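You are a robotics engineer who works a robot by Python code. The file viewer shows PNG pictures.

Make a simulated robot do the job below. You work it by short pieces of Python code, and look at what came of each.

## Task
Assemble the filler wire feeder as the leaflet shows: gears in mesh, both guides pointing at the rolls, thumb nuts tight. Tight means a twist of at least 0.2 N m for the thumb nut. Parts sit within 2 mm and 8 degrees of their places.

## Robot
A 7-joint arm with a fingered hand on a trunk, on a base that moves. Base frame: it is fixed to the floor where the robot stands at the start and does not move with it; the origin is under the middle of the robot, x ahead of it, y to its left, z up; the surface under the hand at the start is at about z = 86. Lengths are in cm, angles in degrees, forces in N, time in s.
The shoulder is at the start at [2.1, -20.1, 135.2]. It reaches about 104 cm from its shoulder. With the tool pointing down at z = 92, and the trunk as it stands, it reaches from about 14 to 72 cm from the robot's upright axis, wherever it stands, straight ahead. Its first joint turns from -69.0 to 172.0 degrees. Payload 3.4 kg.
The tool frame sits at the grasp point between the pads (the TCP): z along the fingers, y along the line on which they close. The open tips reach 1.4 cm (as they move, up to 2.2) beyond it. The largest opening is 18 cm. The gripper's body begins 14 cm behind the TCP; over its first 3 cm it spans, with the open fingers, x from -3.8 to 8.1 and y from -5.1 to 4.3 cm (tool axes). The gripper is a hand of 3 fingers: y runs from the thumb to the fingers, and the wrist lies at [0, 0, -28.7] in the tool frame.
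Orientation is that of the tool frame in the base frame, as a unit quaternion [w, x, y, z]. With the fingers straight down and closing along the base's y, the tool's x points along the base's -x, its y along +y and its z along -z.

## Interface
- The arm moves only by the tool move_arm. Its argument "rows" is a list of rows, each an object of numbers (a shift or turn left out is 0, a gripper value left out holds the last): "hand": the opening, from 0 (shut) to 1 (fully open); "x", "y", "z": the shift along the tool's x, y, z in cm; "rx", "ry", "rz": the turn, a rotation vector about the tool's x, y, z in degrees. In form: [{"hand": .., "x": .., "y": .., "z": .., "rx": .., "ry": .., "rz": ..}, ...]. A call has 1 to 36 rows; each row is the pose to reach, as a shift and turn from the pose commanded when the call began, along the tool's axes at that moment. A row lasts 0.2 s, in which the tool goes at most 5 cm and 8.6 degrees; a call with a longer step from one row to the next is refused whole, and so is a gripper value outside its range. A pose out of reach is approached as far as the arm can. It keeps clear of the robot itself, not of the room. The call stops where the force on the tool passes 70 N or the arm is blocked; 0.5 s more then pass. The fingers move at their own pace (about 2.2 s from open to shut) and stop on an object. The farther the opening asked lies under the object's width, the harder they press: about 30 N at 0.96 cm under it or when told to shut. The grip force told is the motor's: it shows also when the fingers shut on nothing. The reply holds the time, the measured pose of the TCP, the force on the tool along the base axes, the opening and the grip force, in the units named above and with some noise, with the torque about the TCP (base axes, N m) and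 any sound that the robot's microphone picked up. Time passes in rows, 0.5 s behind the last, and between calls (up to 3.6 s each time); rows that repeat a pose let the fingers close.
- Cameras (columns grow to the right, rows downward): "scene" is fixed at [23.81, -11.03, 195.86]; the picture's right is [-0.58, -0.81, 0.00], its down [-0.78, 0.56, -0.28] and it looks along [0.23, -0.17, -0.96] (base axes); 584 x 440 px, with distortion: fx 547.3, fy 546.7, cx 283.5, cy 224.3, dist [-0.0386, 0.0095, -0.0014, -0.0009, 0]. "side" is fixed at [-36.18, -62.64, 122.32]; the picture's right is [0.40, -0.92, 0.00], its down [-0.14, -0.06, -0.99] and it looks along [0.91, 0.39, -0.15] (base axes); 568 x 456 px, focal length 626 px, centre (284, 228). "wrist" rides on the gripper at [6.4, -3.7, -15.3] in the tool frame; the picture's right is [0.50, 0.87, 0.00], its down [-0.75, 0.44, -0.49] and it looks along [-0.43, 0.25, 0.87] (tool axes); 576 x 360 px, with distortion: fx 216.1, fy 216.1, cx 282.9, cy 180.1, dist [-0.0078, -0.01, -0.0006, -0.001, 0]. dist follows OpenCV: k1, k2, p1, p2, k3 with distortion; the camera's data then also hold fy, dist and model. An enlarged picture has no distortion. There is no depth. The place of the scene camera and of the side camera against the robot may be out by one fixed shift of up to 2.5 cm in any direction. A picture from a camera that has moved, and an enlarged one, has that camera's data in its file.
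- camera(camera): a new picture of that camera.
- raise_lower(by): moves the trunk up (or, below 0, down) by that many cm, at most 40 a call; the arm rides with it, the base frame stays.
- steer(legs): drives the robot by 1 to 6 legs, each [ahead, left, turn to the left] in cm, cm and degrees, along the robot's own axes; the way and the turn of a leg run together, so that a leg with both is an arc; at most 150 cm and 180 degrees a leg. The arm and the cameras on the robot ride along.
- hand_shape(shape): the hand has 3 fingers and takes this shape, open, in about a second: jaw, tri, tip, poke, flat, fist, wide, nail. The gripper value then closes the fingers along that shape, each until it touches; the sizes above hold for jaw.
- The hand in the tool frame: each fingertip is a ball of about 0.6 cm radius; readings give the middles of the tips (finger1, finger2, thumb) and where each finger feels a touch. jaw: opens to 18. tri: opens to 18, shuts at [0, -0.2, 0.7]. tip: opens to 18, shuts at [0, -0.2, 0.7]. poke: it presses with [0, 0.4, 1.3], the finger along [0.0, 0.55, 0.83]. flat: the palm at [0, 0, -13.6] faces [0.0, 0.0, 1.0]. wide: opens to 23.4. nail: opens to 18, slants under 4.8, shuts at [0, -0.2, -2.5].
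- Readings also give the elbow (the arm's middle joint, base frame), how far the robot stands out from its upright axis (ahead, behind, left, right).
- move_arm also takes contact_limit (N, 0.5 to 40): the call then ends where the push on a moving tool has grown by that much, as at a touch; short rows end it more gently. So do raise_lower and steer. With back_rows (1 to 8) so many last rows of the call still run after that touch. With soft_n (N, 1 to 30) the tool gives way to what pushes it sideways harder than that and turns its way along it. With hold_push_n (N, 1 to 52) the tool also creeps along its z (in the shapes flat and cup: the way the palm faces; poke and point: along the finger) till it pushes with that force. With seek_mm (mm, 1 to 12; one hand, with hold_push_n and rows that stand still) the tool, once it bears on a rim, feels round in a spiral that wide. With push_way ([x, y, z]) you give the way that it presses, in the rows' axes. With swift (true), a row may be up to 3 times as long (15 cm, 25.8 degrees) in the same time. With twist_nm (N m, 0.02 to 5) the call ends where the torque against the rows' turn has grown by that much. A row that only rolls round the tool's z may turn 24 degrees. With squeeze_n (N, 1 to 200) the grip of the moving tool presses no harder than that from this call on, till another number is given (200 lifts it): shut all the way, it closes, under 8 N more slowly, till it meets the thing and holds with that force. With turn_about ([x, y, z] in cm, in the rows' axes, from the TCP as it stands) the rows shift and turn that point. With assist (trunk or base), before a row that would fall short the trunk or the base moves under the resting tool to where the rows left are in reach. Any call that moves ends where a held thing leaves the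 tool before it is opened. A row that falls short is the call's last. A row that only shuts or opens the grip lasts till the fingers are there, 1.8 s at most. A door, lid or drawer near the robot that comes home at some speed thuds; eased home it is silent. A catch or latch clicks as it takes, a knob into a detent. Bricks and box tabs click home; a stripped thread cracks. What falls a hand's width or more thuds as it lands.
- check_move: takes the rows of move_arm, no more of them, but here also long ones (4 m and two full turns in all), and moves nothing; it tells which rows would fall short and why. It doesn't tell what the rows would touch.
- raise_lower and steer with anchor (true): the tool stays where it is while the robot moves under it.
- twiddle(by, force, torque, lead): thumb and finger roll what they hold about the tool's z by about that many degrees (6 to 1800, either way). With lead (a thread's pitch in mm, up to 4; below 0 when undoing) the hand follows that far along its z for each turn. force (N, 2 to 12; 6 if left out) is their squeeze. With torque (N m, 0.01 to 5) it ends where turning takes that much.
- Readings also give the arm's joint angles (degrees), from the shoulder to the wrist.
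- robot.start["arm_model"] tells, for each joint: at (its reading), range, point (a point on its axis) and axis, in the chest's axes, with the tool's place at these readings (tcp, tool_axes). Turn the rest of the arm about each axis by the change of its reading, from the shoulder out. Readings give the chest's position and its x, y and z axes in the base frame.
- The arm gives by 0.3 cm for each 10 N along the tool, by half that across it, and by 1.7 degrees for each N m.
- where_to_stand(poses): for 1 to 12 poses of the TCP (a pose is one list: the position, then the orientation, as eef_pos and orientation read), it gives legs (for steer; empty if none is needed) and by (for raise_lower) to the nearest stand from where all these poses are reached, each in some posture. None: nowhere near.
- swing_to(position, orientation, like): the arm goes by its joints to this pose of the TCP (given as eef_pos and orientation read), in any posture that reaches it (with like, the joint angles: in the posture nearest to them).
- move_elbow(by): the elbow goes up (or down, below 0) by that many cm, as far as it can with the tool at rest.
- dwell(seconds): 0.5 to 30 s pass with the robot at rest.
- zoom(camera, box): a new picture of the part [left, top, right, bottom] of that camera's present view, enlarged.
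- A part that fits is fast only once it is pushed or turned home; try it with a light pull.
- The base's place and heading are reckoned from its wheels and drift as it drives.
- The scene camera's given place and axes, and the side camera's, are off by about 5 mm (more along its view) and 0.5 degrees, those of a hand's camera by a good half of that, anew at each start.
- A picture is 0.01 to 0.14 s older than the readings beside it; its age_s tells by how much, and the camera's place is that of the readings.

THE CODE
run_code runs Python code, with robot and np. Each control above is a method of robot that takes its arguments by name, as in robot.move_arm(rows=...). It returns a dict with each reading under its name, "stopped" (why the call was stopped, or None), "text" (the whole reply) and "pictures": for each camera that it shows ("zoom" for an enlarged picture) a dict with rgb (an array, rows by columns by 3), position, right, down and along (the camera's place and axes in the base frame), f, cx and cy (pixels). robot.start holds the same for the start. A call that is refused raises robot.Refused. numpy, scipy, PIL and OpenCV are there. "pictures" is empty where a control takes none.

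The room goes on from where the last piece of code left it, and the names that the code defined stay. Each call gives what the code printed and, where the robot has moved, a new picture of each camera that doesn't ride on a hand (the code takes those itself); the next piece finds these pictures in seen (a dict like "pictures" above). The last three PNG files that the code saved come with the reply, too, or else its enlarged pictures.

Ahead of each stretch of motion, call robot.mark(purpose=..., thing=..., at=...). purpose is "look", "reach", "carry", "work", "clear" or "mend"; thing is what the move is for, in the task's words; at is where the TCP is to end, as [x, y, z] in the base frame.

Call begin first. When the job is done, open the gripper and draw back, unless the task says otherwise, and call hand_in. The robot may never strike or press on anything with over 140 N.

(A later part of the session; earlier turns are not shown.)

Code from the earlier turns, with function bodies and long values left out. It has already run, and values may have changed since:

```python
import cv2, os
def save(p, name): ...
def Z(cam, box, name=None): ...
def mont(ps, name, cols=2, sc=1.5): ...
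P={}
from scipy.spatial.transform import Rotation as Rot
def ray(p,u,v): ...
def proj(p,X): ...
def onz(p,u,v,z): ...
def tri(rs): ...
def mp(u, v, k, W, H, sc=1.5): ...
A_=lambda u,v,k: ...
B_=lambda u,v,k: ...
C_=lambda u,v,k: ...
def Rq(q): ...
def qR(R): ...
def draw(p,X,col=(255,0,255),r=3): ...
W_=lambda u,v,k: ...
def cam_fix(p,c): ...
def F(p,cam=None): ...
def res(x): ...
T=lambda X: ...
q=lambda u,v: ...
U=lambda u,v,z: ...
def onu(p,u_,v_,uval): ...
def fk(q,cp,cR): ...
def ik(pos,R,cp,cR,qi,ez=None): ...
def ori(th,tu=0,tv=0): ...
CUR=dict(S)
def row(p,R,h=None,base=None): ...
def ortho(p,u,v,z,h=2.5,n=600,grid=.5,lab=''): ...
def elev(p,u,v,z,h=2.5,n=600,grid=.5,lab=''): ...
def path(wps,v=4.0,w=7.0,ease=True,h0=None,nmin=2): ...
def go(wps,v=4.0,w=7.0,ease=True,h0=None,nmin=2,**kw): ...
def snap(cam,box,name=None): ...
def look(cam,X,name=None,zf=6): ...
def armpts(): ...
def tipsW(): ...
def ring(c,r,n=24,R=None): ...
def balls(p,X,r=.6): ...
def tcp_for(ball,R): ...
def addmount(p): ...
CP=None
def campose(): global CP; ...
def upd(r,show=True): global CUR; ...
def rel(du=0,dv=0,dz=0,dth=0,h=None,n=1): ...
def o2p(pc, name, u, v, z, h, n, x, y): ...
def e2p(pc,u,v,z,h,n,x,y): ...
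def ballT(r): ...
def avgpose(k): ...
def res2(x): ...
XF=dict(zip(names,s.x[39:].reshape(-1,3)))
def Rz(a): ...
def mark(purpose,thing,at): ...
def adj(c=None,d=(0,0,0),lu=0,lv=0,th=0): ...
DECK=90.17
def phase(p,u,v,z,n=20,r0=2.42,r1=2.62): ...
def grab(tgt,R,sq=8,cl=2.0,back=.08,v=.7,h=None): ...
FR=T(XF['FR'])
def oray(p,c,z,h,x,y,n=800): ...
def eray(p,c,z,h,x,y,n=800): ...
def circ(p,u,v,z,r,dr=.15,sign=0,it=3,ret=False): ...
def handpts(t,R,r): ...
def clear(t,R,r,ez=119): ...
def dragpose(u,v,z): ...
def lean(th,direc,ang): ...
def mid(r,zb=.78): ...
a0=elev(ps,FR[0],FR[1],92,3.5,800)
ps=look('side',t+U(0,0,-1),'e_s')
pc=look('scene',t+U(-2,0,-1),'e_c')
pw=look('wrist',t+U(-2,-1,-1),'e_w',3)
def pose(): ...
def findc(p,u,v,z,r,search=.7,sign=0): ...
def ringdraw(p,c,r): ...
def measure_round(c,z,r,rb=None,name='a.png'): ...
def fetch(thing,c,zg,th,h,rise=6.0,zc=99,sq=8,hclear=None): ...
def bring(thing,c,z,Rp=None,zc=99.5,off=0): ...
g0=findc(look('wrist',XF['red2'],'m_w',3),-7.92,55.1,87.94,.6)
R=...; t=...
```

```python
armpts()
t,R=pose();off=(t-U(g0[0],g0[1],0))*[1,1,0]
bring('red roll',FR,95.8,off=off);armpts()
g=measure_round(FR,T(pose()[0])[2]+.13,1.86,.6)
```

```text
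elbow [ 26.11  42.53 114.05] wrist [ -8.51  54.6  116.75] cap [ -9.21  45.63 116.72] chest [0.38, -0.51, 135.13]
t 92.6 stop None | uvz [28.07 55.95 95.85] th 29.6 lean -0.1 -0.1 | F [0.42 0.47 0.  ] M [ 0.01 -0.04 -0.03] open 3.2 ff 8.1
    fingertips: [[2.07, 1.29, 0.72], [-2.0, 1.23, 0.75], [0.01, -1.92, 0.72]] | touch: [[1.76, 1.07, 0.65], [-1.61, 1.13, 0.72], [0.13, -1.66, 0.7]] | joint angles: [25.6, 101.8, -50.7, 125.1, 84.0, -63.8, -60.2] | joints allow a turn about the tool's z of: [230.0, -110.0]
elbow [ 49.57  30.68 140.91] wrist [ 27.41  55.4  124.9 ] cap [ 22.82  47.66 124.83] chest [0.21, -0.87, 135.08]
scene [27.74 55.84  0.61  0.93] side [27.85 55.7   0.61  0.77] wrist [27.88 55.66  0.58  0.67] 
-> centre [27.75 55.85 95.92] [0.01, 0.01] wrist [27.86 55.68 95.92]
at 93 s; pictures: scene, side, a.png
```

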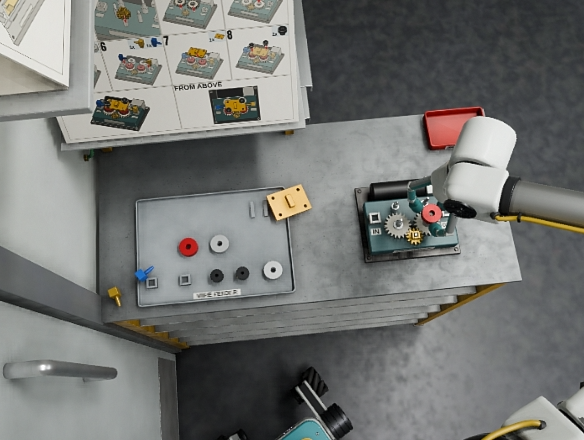

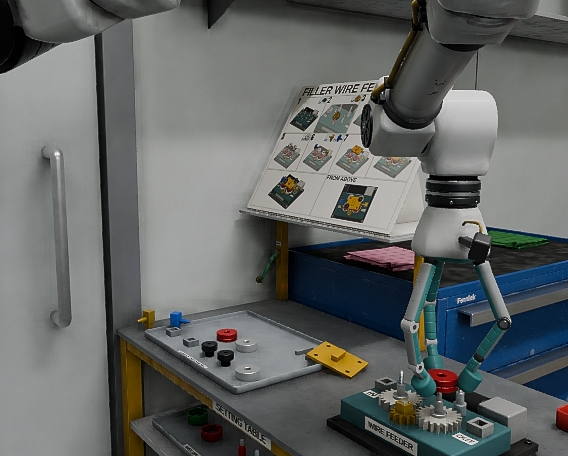

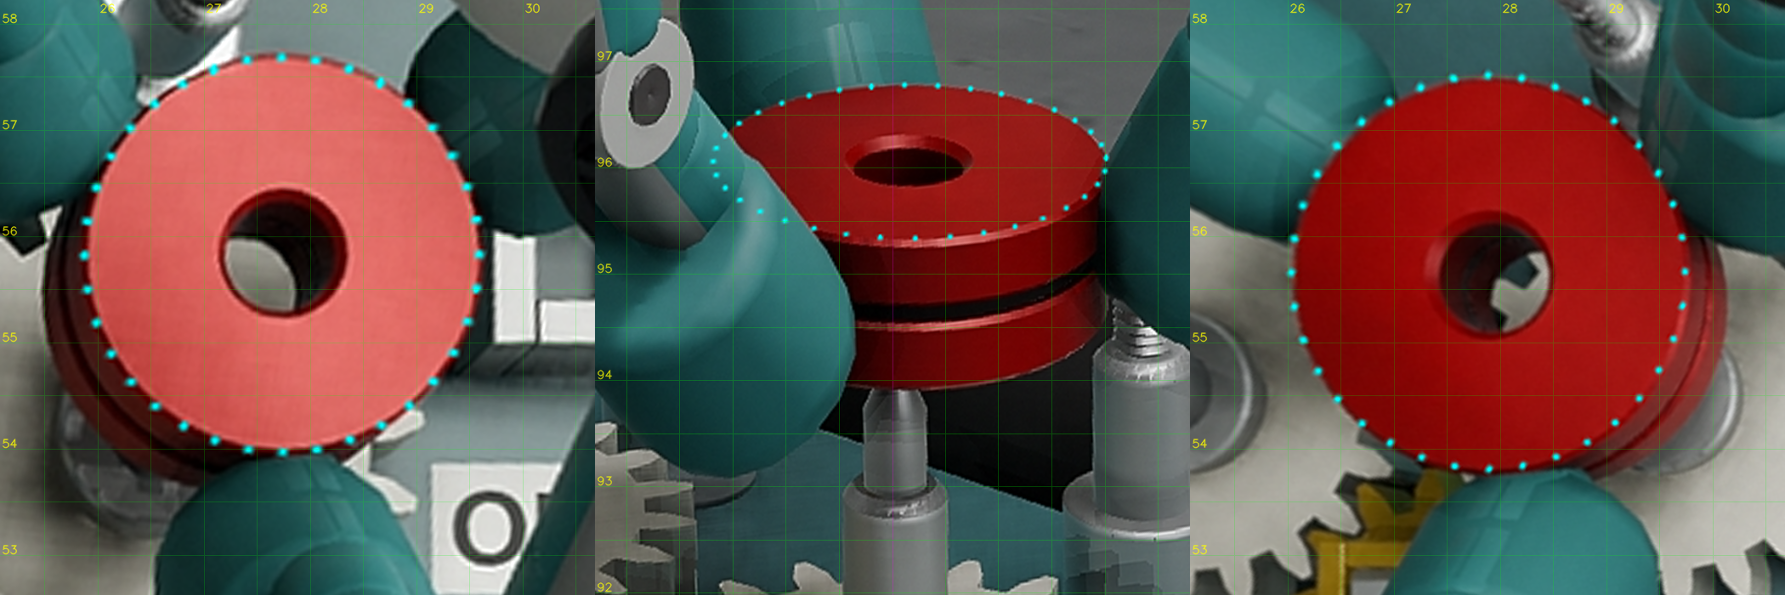

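```python
POST=dict(FL=np.array([21.93,55.455]),FR=np.array([27.90,55.45]),BL=np.array([21.91,59.33]),BR=np.array([27.90,59.33]))
def seat(g,post,ztop,first=.45,cl=5,v=.45):
    t,R=pose();d=U(post[0]-g[0],post[1]-g[1],0)
    r=go([(t+d+U(0,0,-first),R),(t+d+U(0,0,ztop-.15-g[2]),R)],v=v,w=3,contact_limit=cl)
    print('top now about',g[2]+(pose()[0]-t)[2]);return g[2]+(pose()[0]-t)[2]
zt=seat(g,POST['FR'],92.93)
ps=look('side',U(*POST['FR'],92.5),'m_s');pc=look('scene',U(*POST['FR'],92.5),'m_c')
mont([elev(ps,*POST['FR'],92.5,3,700),ortho(pc,*POST['FR'],zt,3,700)],'a.png',2,1)
```

```text
t 95.5 stop stopped in row 10: the force on the tool changed by as much as was asked; the commanded pose now lies on the row's line, as far along as the tool got | uvz [28.23 55.48 92.82] th 29.6 lean -0.1 -0.1 | F [-0.63  2.87  0.4 ] M [ 0.    0.01 -0.02] open 3.2 ff 7.7
    fingertips: [[2.06, 1.25, 0.61], [-2.0, 1.23, 0.75], [0.01, -1.92, 0.72]] | touch: [[1.67, 1.23, 0.73], [-1.73, 1.18, 0.72], [0.13, -1.66, 0.7]] | joint angles: [23.6, 100.3, -53.2, 124.4, 80.2, -60.5, -58.9] | joints allow a turn about the tool's z of: [230.0, -110.0] | stopped in row 10: the force on the tool changed by as much as was asked; the commanded pose now lies on the row's line, as far along as the tool got
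top now about 92.8841117574179
at 96 s; pictures: scene, side, a.png
```

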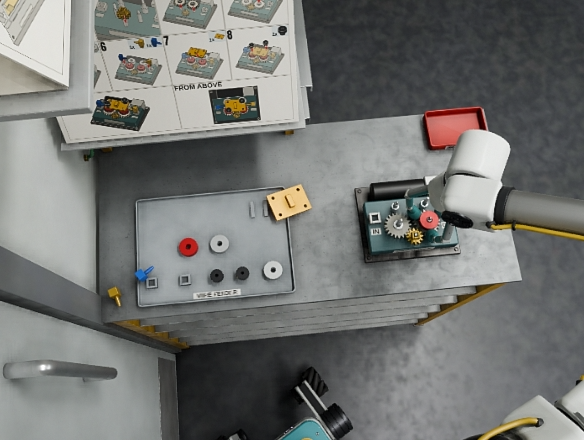

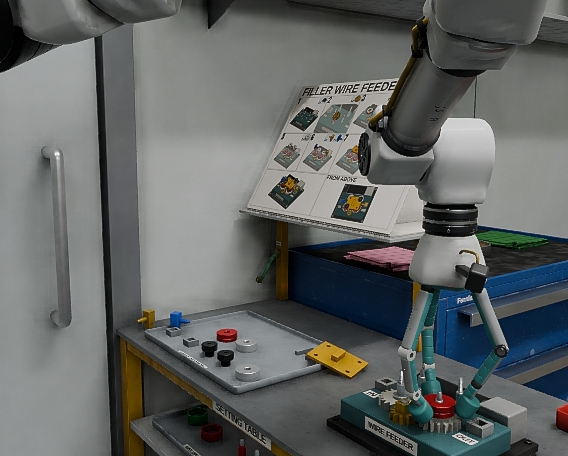

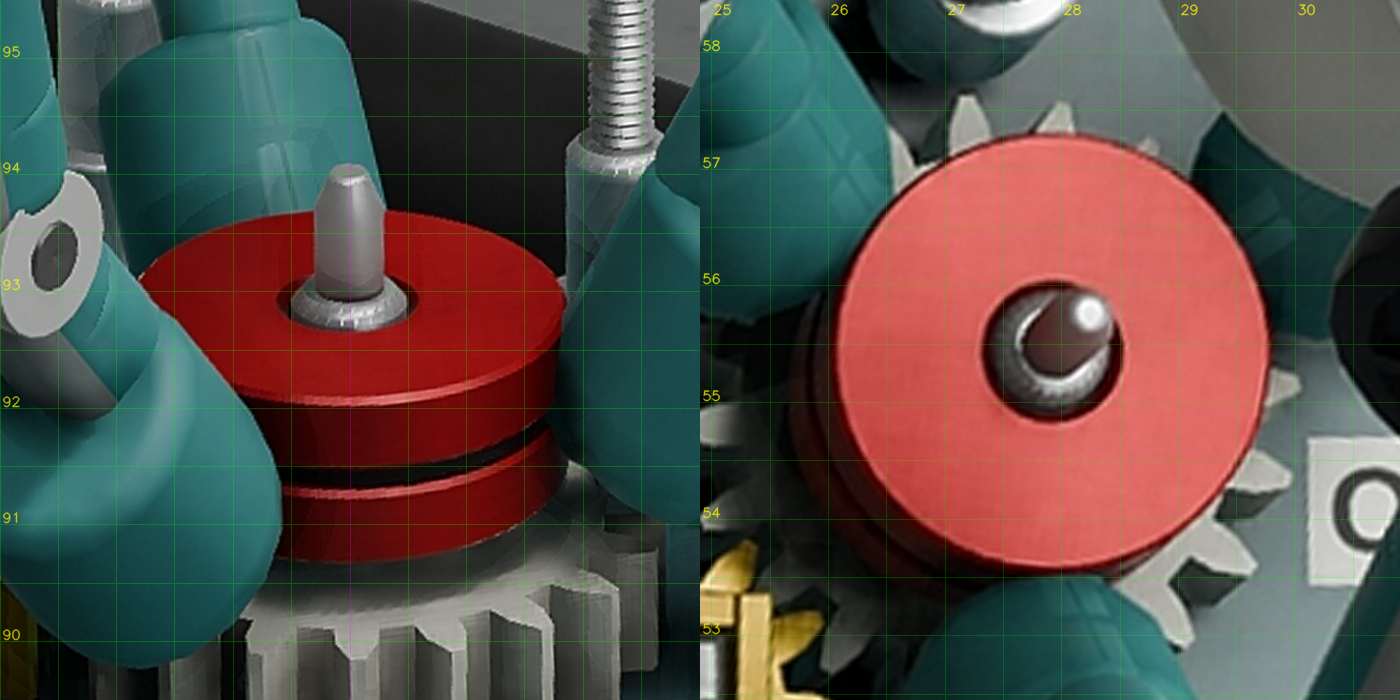

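```python
def release(thing,h):
    t,R=pose();mark('clear',thing,t+U(0,0,4.5));return upd(robot.move_arm(rows=[{'hand':h}]),False)
release('red roll',.25)
fetch('second red roll',T(XF['red1']),88.0,30,.27,rise=4.5)
c=T(XF['red1']);g0=findc(look('wrist',XF['red1'],'m_w',3),c[0],c[1],87.94,.6);print(g0);zg=T(pose()[0])[2]
if CUR['finger_force']>4 and 2.9<CUR['opening']<4.1:
    t,R=pose();off=(t-U(g0[0],g0[1],0))*[1,1,0] if g0[3]>.6 else 0
    bring('second red roll',POST['FL']+[0,-.15],96.5+zg-87.85,off=off)
    g=measure_round(POST['FL'],T(pose()[0])[2]+87.92-zg,1.86,.6)
```

```text
t 101.1 stop None | uvz [-20.96  56.04  87.94] th 30.2 lean -0.3 -0.0 | F [ 0.4   0.11 -0.6 ] M [-0.02 -0.01  0.03] open 4.84 ff 0.2
    fingertips: [[2.76, 1.47, 0.75], [-2.59, 1.47, 0.69], [-0.04, -3.11, 0.66]] | joint angles: [56.3, 27.3, -70.1, 92.3, 60.1, -93.8, -31.2] | joints allow a turn about the tool's z of: [260.0, -140.0]
t 102.3 stop None | uvz [-20.94  56.01  87.9 ] th 30.2 lean -0.2 -0.1 | F [0.09 0.63 1.  ] M [-0.02  0.01  0.02] open 3.46 ff 5.6
    mean force: [0.11, -0.11, 0.13] | fingertips: [[1.85, 1.02, 0.7], [-2.01, 1.22, 0.66], [-0.04, -2.42, 0.75]] | touch: [[1.47, 0.9, 0.58], [-1.75, 0.95, 0.74], [0.04, -1.98, 0.72]] | joint angles: [56.2, 27.3, -70.1, 92.4, 60.0, -93.7, -31.1] | joints allow a turn about the tool's z of: [260.0, -140.0]
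[-20.9   56.14   0.6    0.66]
t 106.2 stop None | uvz [21.89 55.3  96.61] th 30.1 lean -0.2 -0.1 | F [ 0.45  0.03 -1.4 ] M [0.03 0.02 0.02] open 3.42 ff 8.1
    fingertips: [[1.89, 1.07, 0.63], [-1.93, 1.19, 0.71], [0.03, -2.3, 0.72]] | touch: [[1.59, 0.78, 0.72], [-1.65, 0.92, 0.69], [-0.12, -2.01, 0.69]] | joint angles: [39.3, 93.6, -57.4, 128.6, 80.2, -74.3, -52.7] | joints allow a turn about the tool's z of: [220.0, -110.0]
scene [21.96 55.54  0.61  0.76] side [21.88 55.55  0.61  0.74] wrist [22.03 55.5   0.59  0.72] 
-> centre [21.94 55.51 96.66] [0.02, 0.02] wrist [22.04 55.5  96.66]
at 106 s; pictures: scene, side, a.png
```

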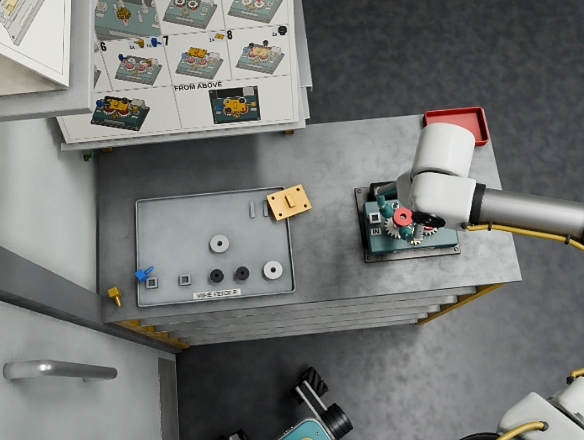

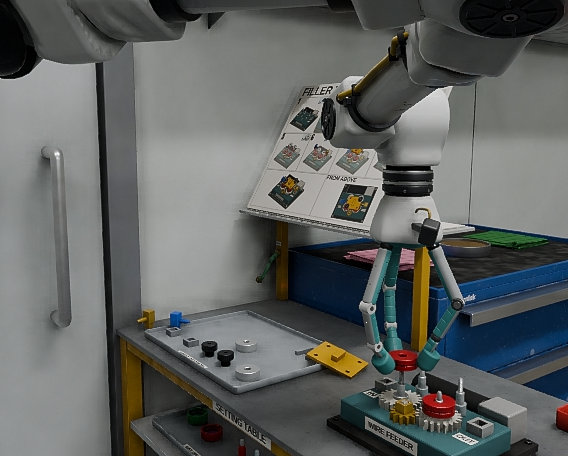

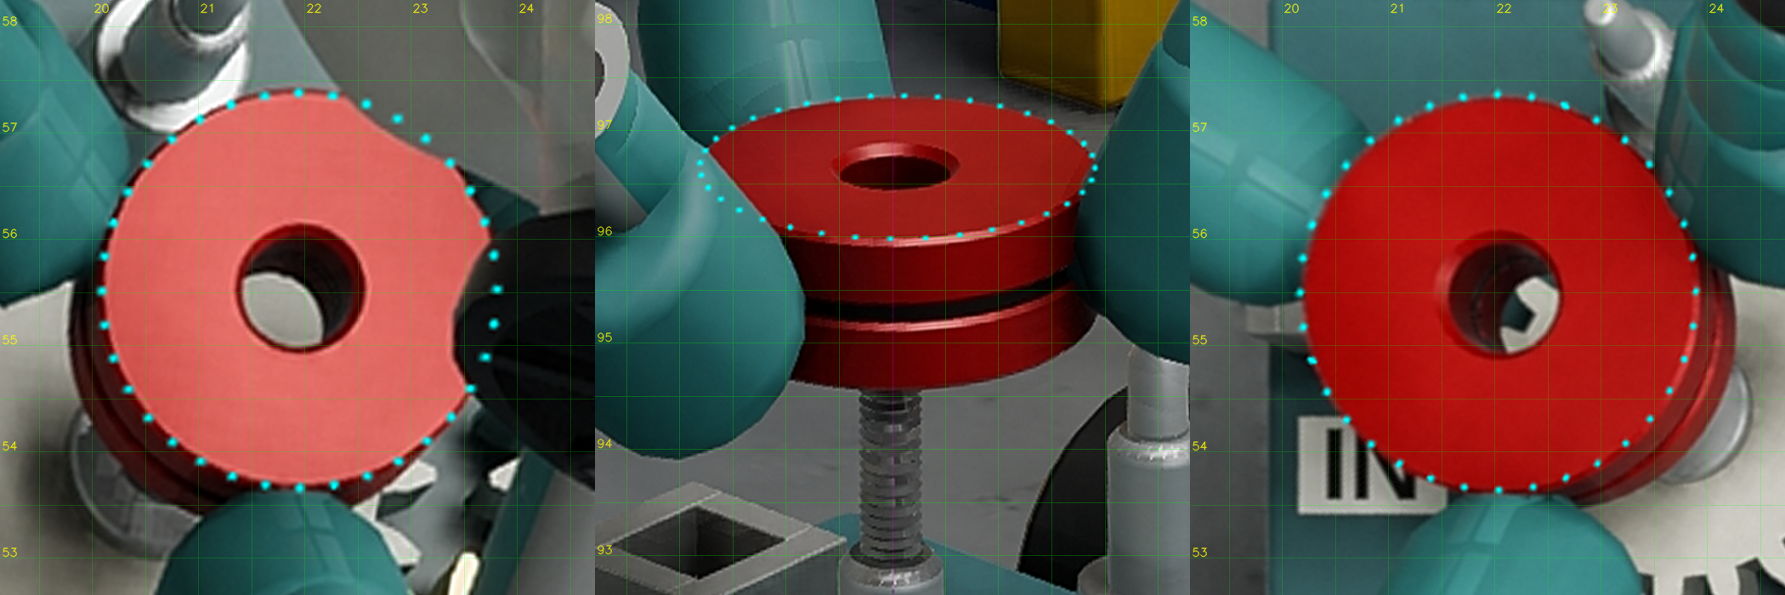

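```python
zt=seat(g,POST['FL'],92.93)
ps=look('side',U(*POST['FL'],92.5),'m_s');pc=look('scene',U(*POST['FL'],92.5),'m_c')
mont([elev(ps,*POST['FL'],92.5,3,700),ortho(pc,*POST['FL'],zt,3,700)],'a.png',2,1)
```

```text
t 108.6 stop None | uvz [21.93 55.32 92.79] th 30.1 lean -0.2 -0.2 | F [-1.85  0.2   0.1 ] M [ 0.    0.   -0.02] open 3.49 ff 7.8
    fingertips: [[1.8, 1.04, 0.66], [-1.93, 1.19, 0.71], [0.01, -2.39, 0.74]] | touch: [[1.51, 0.77, 0.7], [-1.62, 0.84, 0.68], [-0.12, -2.0, 0.69]] | joint angles: [36.2, 91.6, -60.1, 126.9, 75.6, -70.3, -51.7] | joints allow a turn about the tool's z of: [220.0, -120.0]
top now about 92.83656072849226
at 109 s; pictures: scene, side, a.png
```

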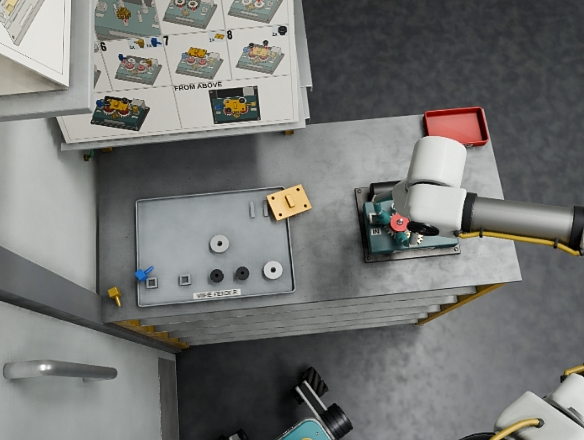

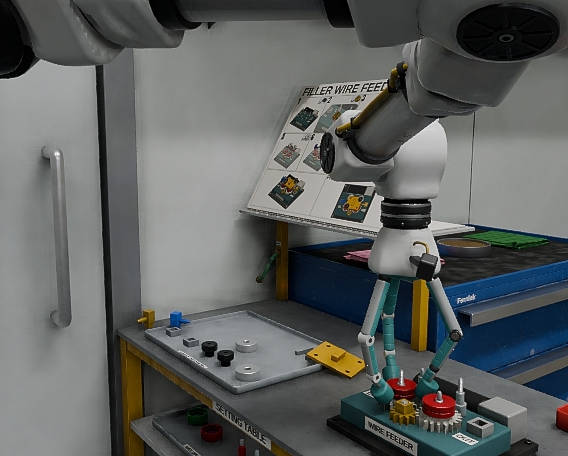

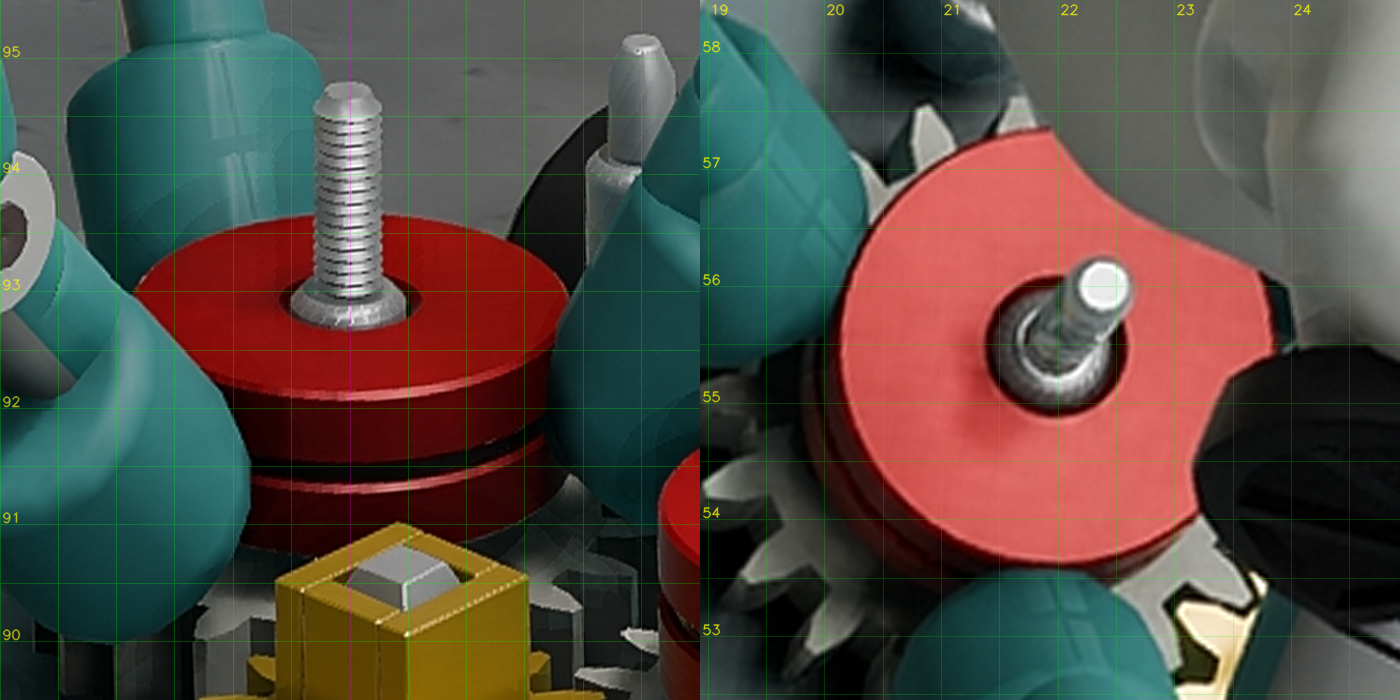

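```python
bs1,bd1=F(P['base_sc']),F(P['base_sd'])
X,e=tri([ray(bs1,*A_(697,154,0)),ray(bd1,*A_(1621,522,1))]);print('gearbox corner',T(X),e)
X,e=tri([ray(bs1,*A_(556,165,0)),ray(bd1,*A_(1498,473,1))]);print('gearbox corner',T(X),e)
print('motor top',T(onu(bd1,*A_(1262,346,1),19.0)),T(onz(bs1,*A_(170,93,0),89.5)),T(onz(bs1,*A_(530,60,0),89.5)))
def do_roll(thing,src,post,th,zhov):
    c=T(XF[src]);fetch(thing,c,88.02,th,.27,rise=4.7)
    g0=findc(look('wrist',XF[src],'m_w',3),c[0],c[1],87.94,.6);print(g0);zg=T(pose()[0])[2]
    if CUR['finger_force']>3 and 2.9<CUR['opening']<4.1:
        t,R=pose();off=(t-U(g0[0],g0[1],0))*[1,1,0] if g0[3]>.55 else 0
        bring(thing,POST[post]+[0,-.1],zhov+zg-87.85,off=off)
        return measure_round(POST[post],T(pose()[0])[2]+87.94-zg,1.86,.6)
if T(X)[2]<91.7:
    release('second red roll',.255)
    g=do_roll('grey roll','grey2','BR',-30,96.5)
```

```text
gearbox corner [33.13 61.43 91.32] [0.1, 0.1]
gearbox corner [28.95 61.49 91.26] [0.05, 0.05]
motor top [19.   62.31 91.82] [18.34 65.49 89.5 ] [29.24 65.44 89.5 ]
t 114.3 stop None | uvz [-4.11 49.46 87.91] th -29.8 lean -0.3 0.2 | F [0.76 0.09 0.2 ] M [-0.02 -0.02  0.02] open 4.76 ff 0.1
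    fingertips: [[2.59, 1.55, 0.72], [-2.53, 1.54, 0.65], [0.06, -2.95, 0.75]] | joint angles: [44.1, 52.6, -66.4, 123.5, 60.0, -92.5, 34.6] | joints allow a turn about the tool's z of: [150.0, -210.0]
t 115.4 stop None | uvz [-4.1  49.46 87.88] th -29.8 lean -0.3 0.2 | F [-0.19  0.12  0.1 ] M [ 0.03  0.01 -0.01] open 3.51 ff 5.9
    mean force: [0.16, -0.18, 0.31] | fingertips: [[2.05, 1.11, 0.75], [-2.04, 1.26, 0.71], [0.0, -2.31, 0.75]] | touch: [[1.6, 0.99, 0.67], [-1.76, 0.98, 0.75], [0.01, -1.86, 0.75]] | joint angles: [44.1, 52.6, -66.4, 123.6, 59.9, -92.5, 34.6] | joints allow a turn about the tool's z of: [150.0, -210.0]
[-3.97 49.56  0.58  0.7 ]
t 118.7 stop None | uvz [28.04 59.13 96.58] th -29.8 lean -0.0 -0.1 | F [-0.03  0.45 -1.  ] M [ 0.02 -0.01  0.  ] open 3.38 ff 7.9
    fingertips: [[2.02, 1.19, 0.63], [-2.04, 1.26, 0.71], [0.0, -2.18, 0.69]] | touch: [[1.58, 1.11, 0.66], [-1.7, 0.96, 0.72], [0.04, -1.87, 0.77]] | joint angles: [38.3, 97.0, -56.9, 119.8, 85.0, -71.2, -4.5] | joints allow a turn about the tool's z of: [170.0, -160.0]
scene [27.98 59.31  0.6   0.87] side [27.79 59.45  0.62  0.62] wrist [28.02 59.11  0.57  0.82] 
-> centre [27.94 59.27 96.73] [0.01, 0.01] wrist [28.02 59.06 96.73]
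at 119 s; pictures: scene, side, a.png
```

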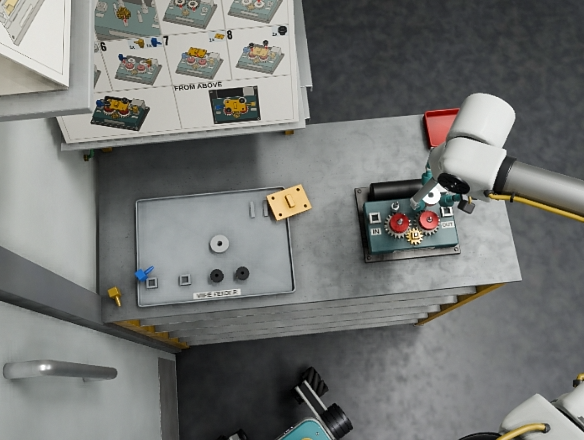

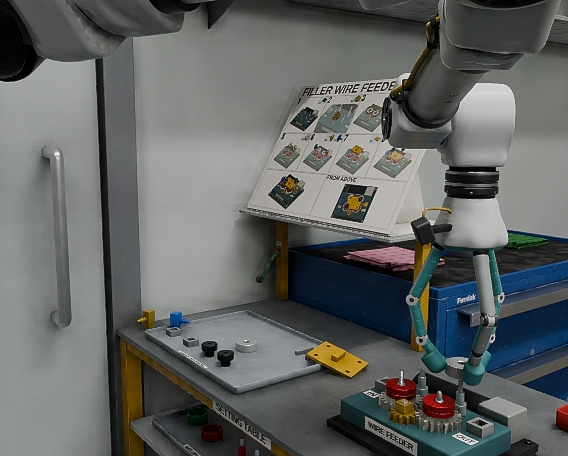

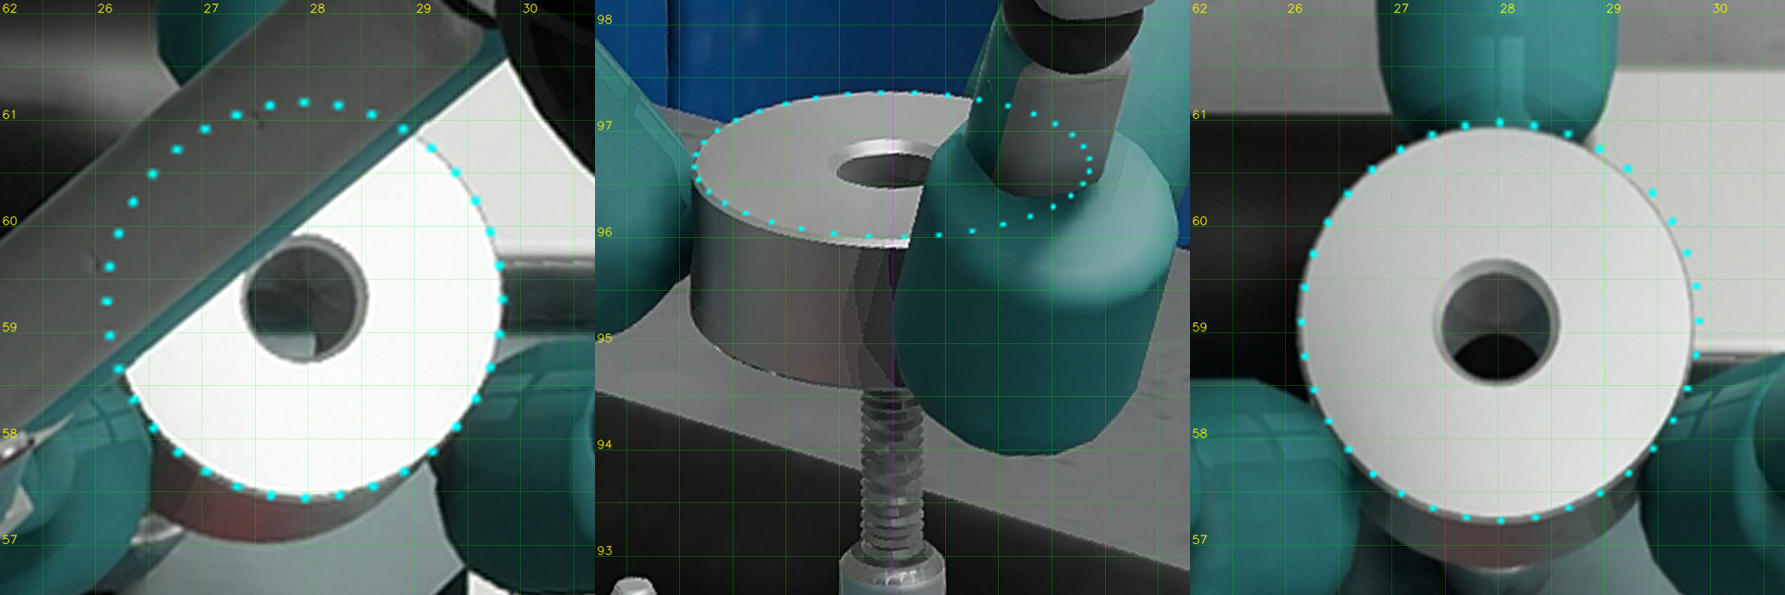

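```python
zt=seat(g,POST['BR']+[0,.02],92.93)
ps=look('side',U(*POST['BR'],92.5),'m_s');pw=look('wrist',U(*POST['BR'],92.5),'m_w',3)
mont([elev(ps,*POST['BR'],92.5,3,700),ortho(pw,*POST['BR'],zt,3,700)],'a.png',2,1)
```

```text
t 121.8 stop stopped in row 11: the force on the tool changed by as much as was asked; the commanded pose now lies on the row's line, as far along as the tool got | uvz [27.88 59.24 92.94] th -29.9 lean -0.2 -0.2 | F [ 1.17 -0.82  1.4 ] M [-0.   -0.01 -0.01] open 3.44 ff 7.9
    fingertips: [[2.02, 1.19, 0.63], [-2.04, 1.26, 0.71], [0.0, -2.18, 0.69]] | touch: [[1.61, 1.02, 0.69], [-1.69, 0.94, 0.65], [0.1, -1.8, 0.71]] | joint angles: [35.7, 94.4, -59.1, 117.9, 81.3, -67.7, -3.6] | joints allow a turn about the tool's z of: [170.0, -160.0] | stopped in row 11: the force on the tool changed by as much as was asked; the commanded pose now lies on the row's line, as far along as the tool got
top now about 93.09073886882062
at 122 s; pictures: scene, side, a.png
```

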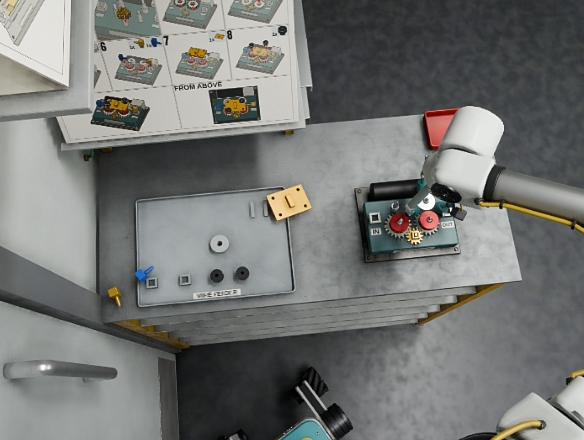

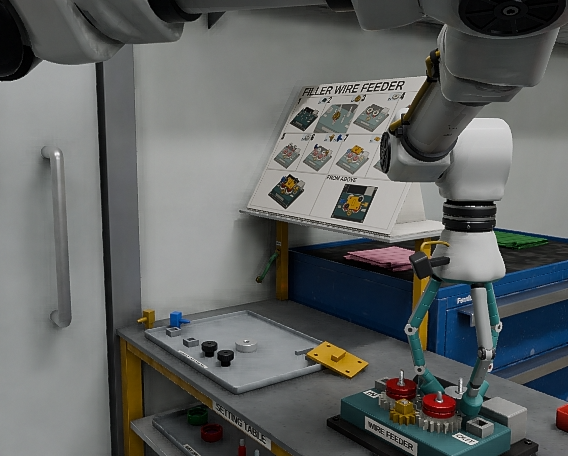

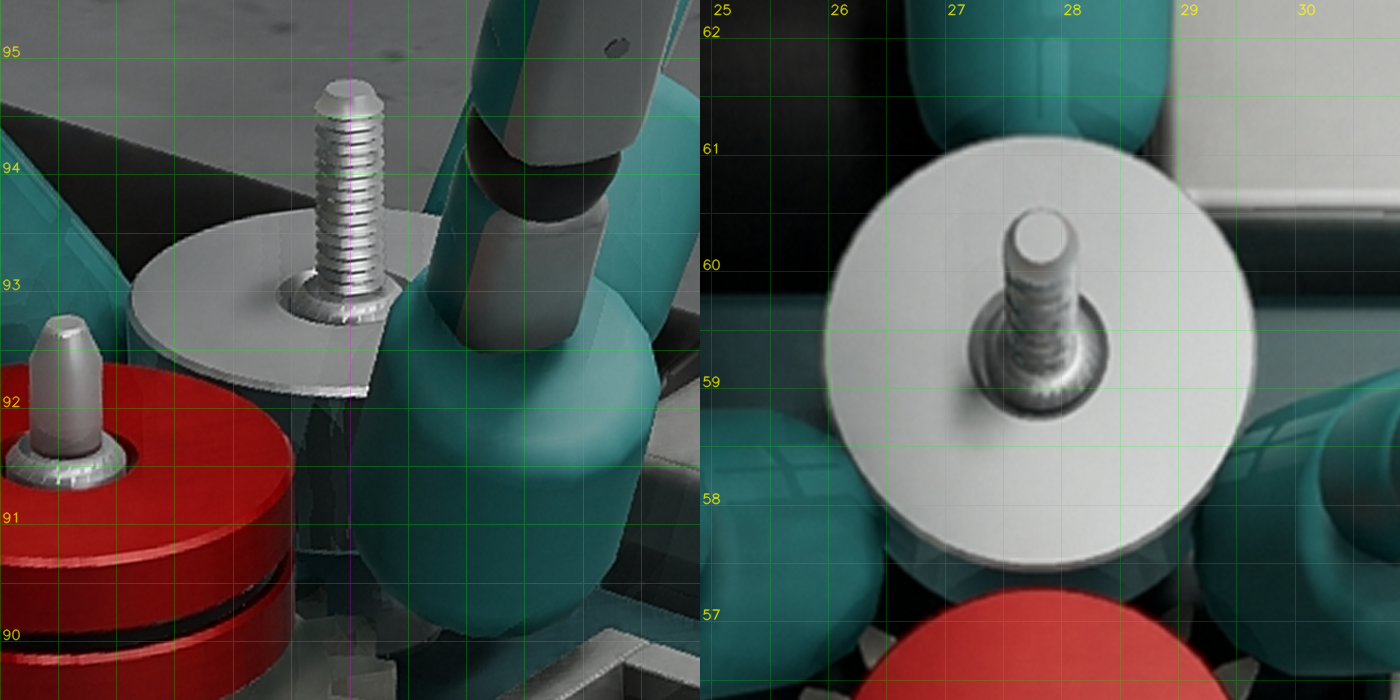

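```python
release('grey roll',.245)
g=do_roll('second grey roll','grey1','BL',-30,96.4)
```

```text
t 127.1 stop None | uvz [-14.43  56.1   87.93] th -29.8 lean -0.0 0.3 | F [ 0.5  -0.86 -0.2 ] M [0. 0. 0.] open 4.85 ff 0.1
    fingertips: [[2.6, 1.47, 0.72], [-2.62, 1.48, 0.74], [0.02, -3.03, 0.63]] | joint angles: [51.3, 36.0, -65.3, 101.9, 59.9, -95.5, 27.7] | joints allow a turn about the tool's z of: [160.0, -200.0]
t 128.6 stop None | uvz [-14.41  56.1   87.92] th -29.8 lean 0.1 0.2 | F [-0.06 -0.5   0.1 ] M [0.02 0.   0.02] open 3.59 ff 6.1
    mean force: [-0.12, 0.11, -0.01] | fingertips: [[2.29, 1.16, 0.68], [-1.93, 1.09, 0.73], [0.03, -2.16, 0.59]] | touch: [[1.67, 1.07, 0.73], [-1.65, 0.95, 0.7], [0.11, -1.78, 0.59]] | joint angles: [51.3, 36.0, -65.3, 102.0, 59.8, -95.5, 27.7] | joints allow a turn about the tool's z of: [160.0, -200.0]
[-14.57  56.01   0.57   0.66]
t 132.2 stop None | uvz [22.11 59.08 96.4 ] th -29.9 lean 0.1 0.1 | F [ 0.27 -0.07 -1.4 ] M [ 0.03 -0.01  0.  ] open 3.41 ff 7.9
    fingertips: [[2.13, 1.19, 0.69], [-1.88, 1.03, 0.76], [-0.09, -2.12, 0.55]] | touch: [[1.77, 1.16, 0.74], [-1.62, 1.1, 0.71], [0.12, -1.7, 0.58]] | joint angles: [36.3, 89.4, -51.2, 121.4, 81.5, -77.5, 2.8] | joints allow a turn about the tool's z of: [170.0, -170.0]
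scene [21.89 59.15  0.6   0.91] side [21.92 59.07  0.59  0.43] wrist [22.03 59.06  0.57  0.79] 
-> centre [21.88 59.14 96.41] [0.02, 0.02] wrist [22.03 59.07 96.41]
at 132 s; pictures: scene, side, a.png
```

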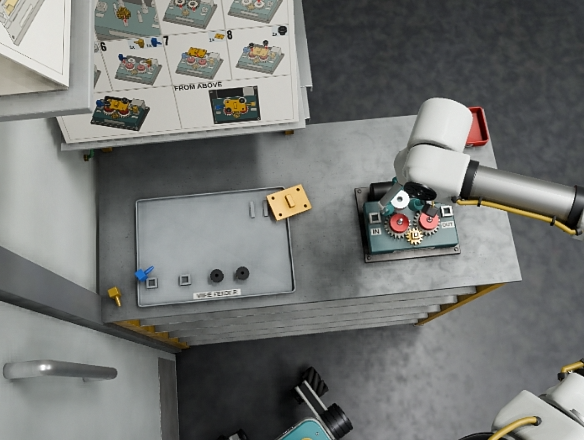

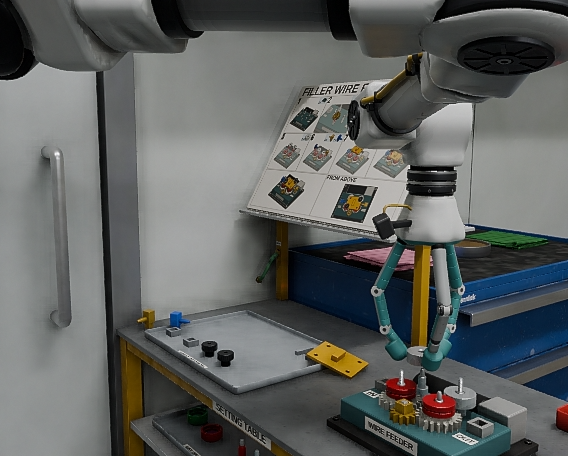

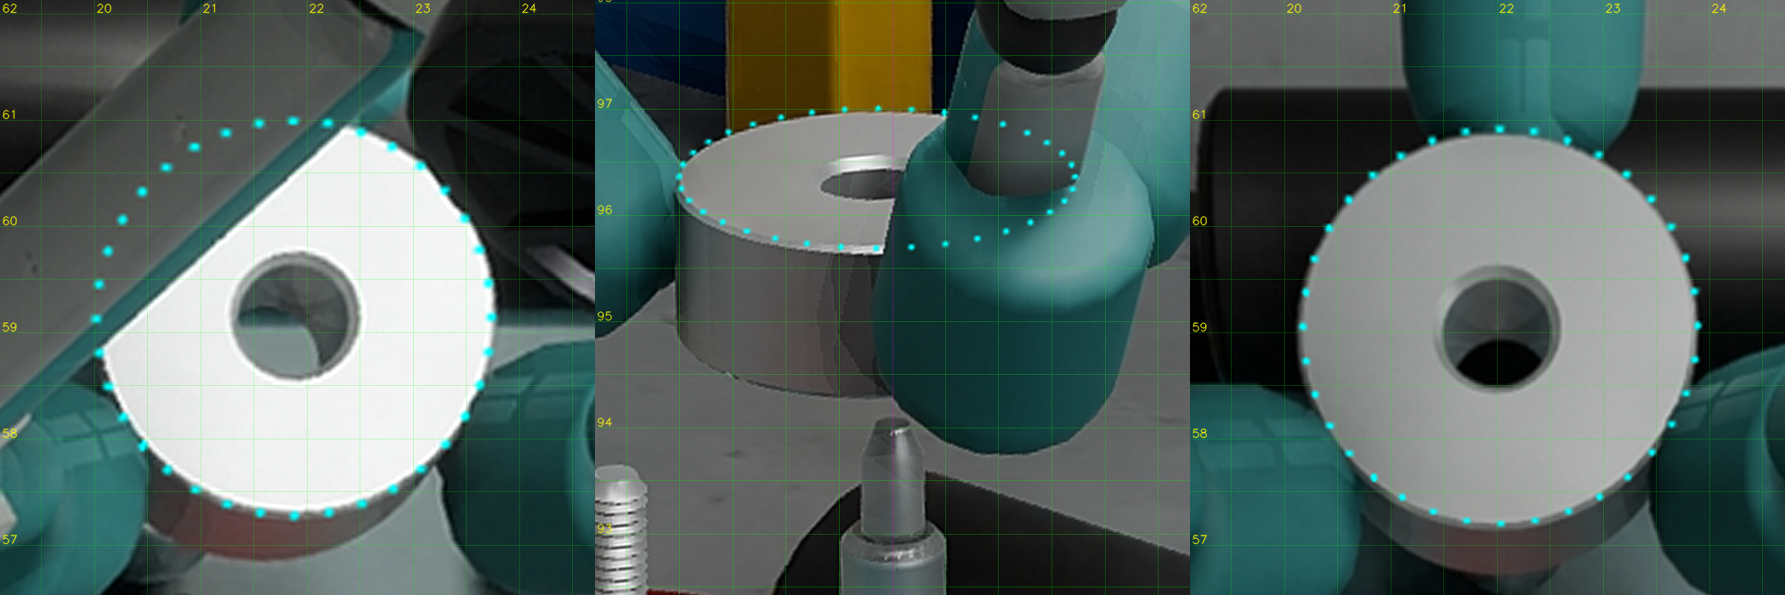

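```python
zt=seat(g,POST['BL']+[0,.01],92.93)
ps=look('side',U(*POST['BL'],92.5),'m_s');pw=look('wrist',U(*POST['BL'],92.5),'m_w',3)
bl=T(XF['blue']);ye=T(XF['yel'])
gc=look('scene',(XF['blue']+XF['yel'])/2,'g_c');gs=look('side',(XF['blue']+XF['yel'])/2-[0,0,1],'g_s')
mont([elev(ps,*POST['BL'],92.5,3,700),ortho(pw,*POST['BL'],zt,3,700),ortho(gc,bl[0],bl[1],bl[2],3.5,700),ortho(gc,ye[0],ye[1],ye[2],3.5,700),elev(gs,bl[0],bl[1],88.5,3.5,700),elev(gs,ye[0],ye[1],88.5,3.5,700)],'a.png',2,1)
print(bl,ye)
```

```text
t 134.6 stop stopped in row 9: the force on the tool changed by as much as was asked; the commanded pose now lies on the row's line, as far along as the tool got | uvz [22.07 59.35 94.1 ] th -29.9 lean -0.0 0.2 | F [ 1.34 -1.3  -0.9 ] M [-0.   -0.04  0.05] open 3.45 ff 7.9
    fingertips: [[2.27, 1.22, 0.76], [-1.88, 1.03, 0.76], [-0.09, -2.12, 0.55]] | touch: [[1.84, 1.14, 0.71], [-1.48, 1.04, 0.7], [0.09, -1.64, 0.79]] | joint angles: [34.7, 87.8, -52.4, 119.8, 79.1, -75.7, 2.8] | joints allow a turn about the tool's z of: [170.0, -170.0] | stopped in row 9: the force on the tool changed by as much as was asked; the commanded pose now lies on the row's line, as far along as the tool got
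top now about 94.10345884738437
[-30.36  50.74  90.07] [-35.99  47.77  89.7 ]
at 135 s; pictures: scene, side
```

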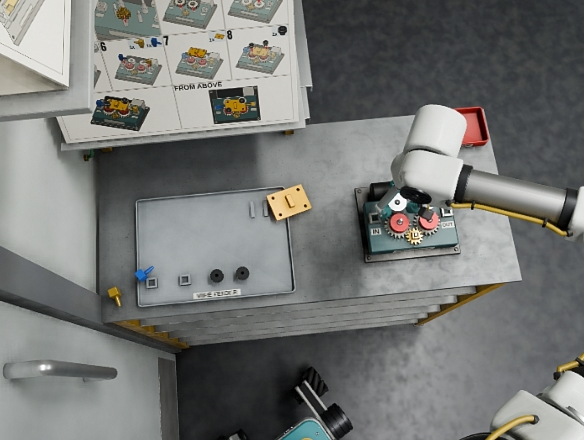

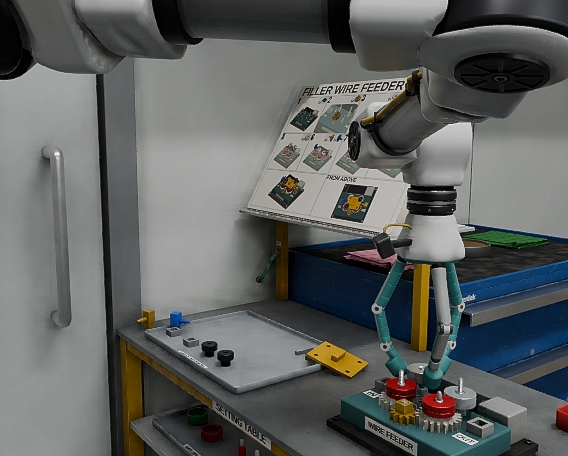

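```python
t,R=pose()
go([(t+U(.05,-.06,-.2),R),(t+U(.05,-.06,-1.35),R)],v=.35,contact_limit=7)
ps=look('side',U(*POST['BL'],92.5),'m_s');pw=look('wrist',U(*POST['BL'],92.5),'m_w',3)
mont([elev(ps,*POST['BL'],92.5,3,700),ortho(pw,*POST['BL'],92.93,3,700)],'a.png',2,1)
mont([ortho(gc,bl[0],bl[1],bl[2],3.5,700),ortho(gc,ye[0],ye[1],ye[2],3.5,700),elev(gs,bl[0],bl[1],88.5,3.5,700),elev(gs,ye[0],ye[1],88.5,3.5,700)],'b.png',2,1)
```

```text
t 136.1 stop None | uvz [22.12 59.34 92.99] th -29.9 lean 0.1 0.1 | F [ 0.66 -0.54  3.6 ] M [-0.04 -0.03  0.03] open 3.31 ff 8.1
    fingertips: [[2.16, 1.15, 0.65], [-1.88, 1.03, 0.76], [0.0, -2.11, 0.69]] | touch: [[1.78, 1.11, 0.7], [-1.53, 0.93, 0.69], [0.1, -1.77, 0.71]] | joint angles: [33.8, 87.2, -53.0, 119.1, 78.0, -74.4, 2.8] | joints allow a turn about the tool's z of: [170.0, -170.0]
at 136 s; pictures: scene, side, a.png, b.png
```

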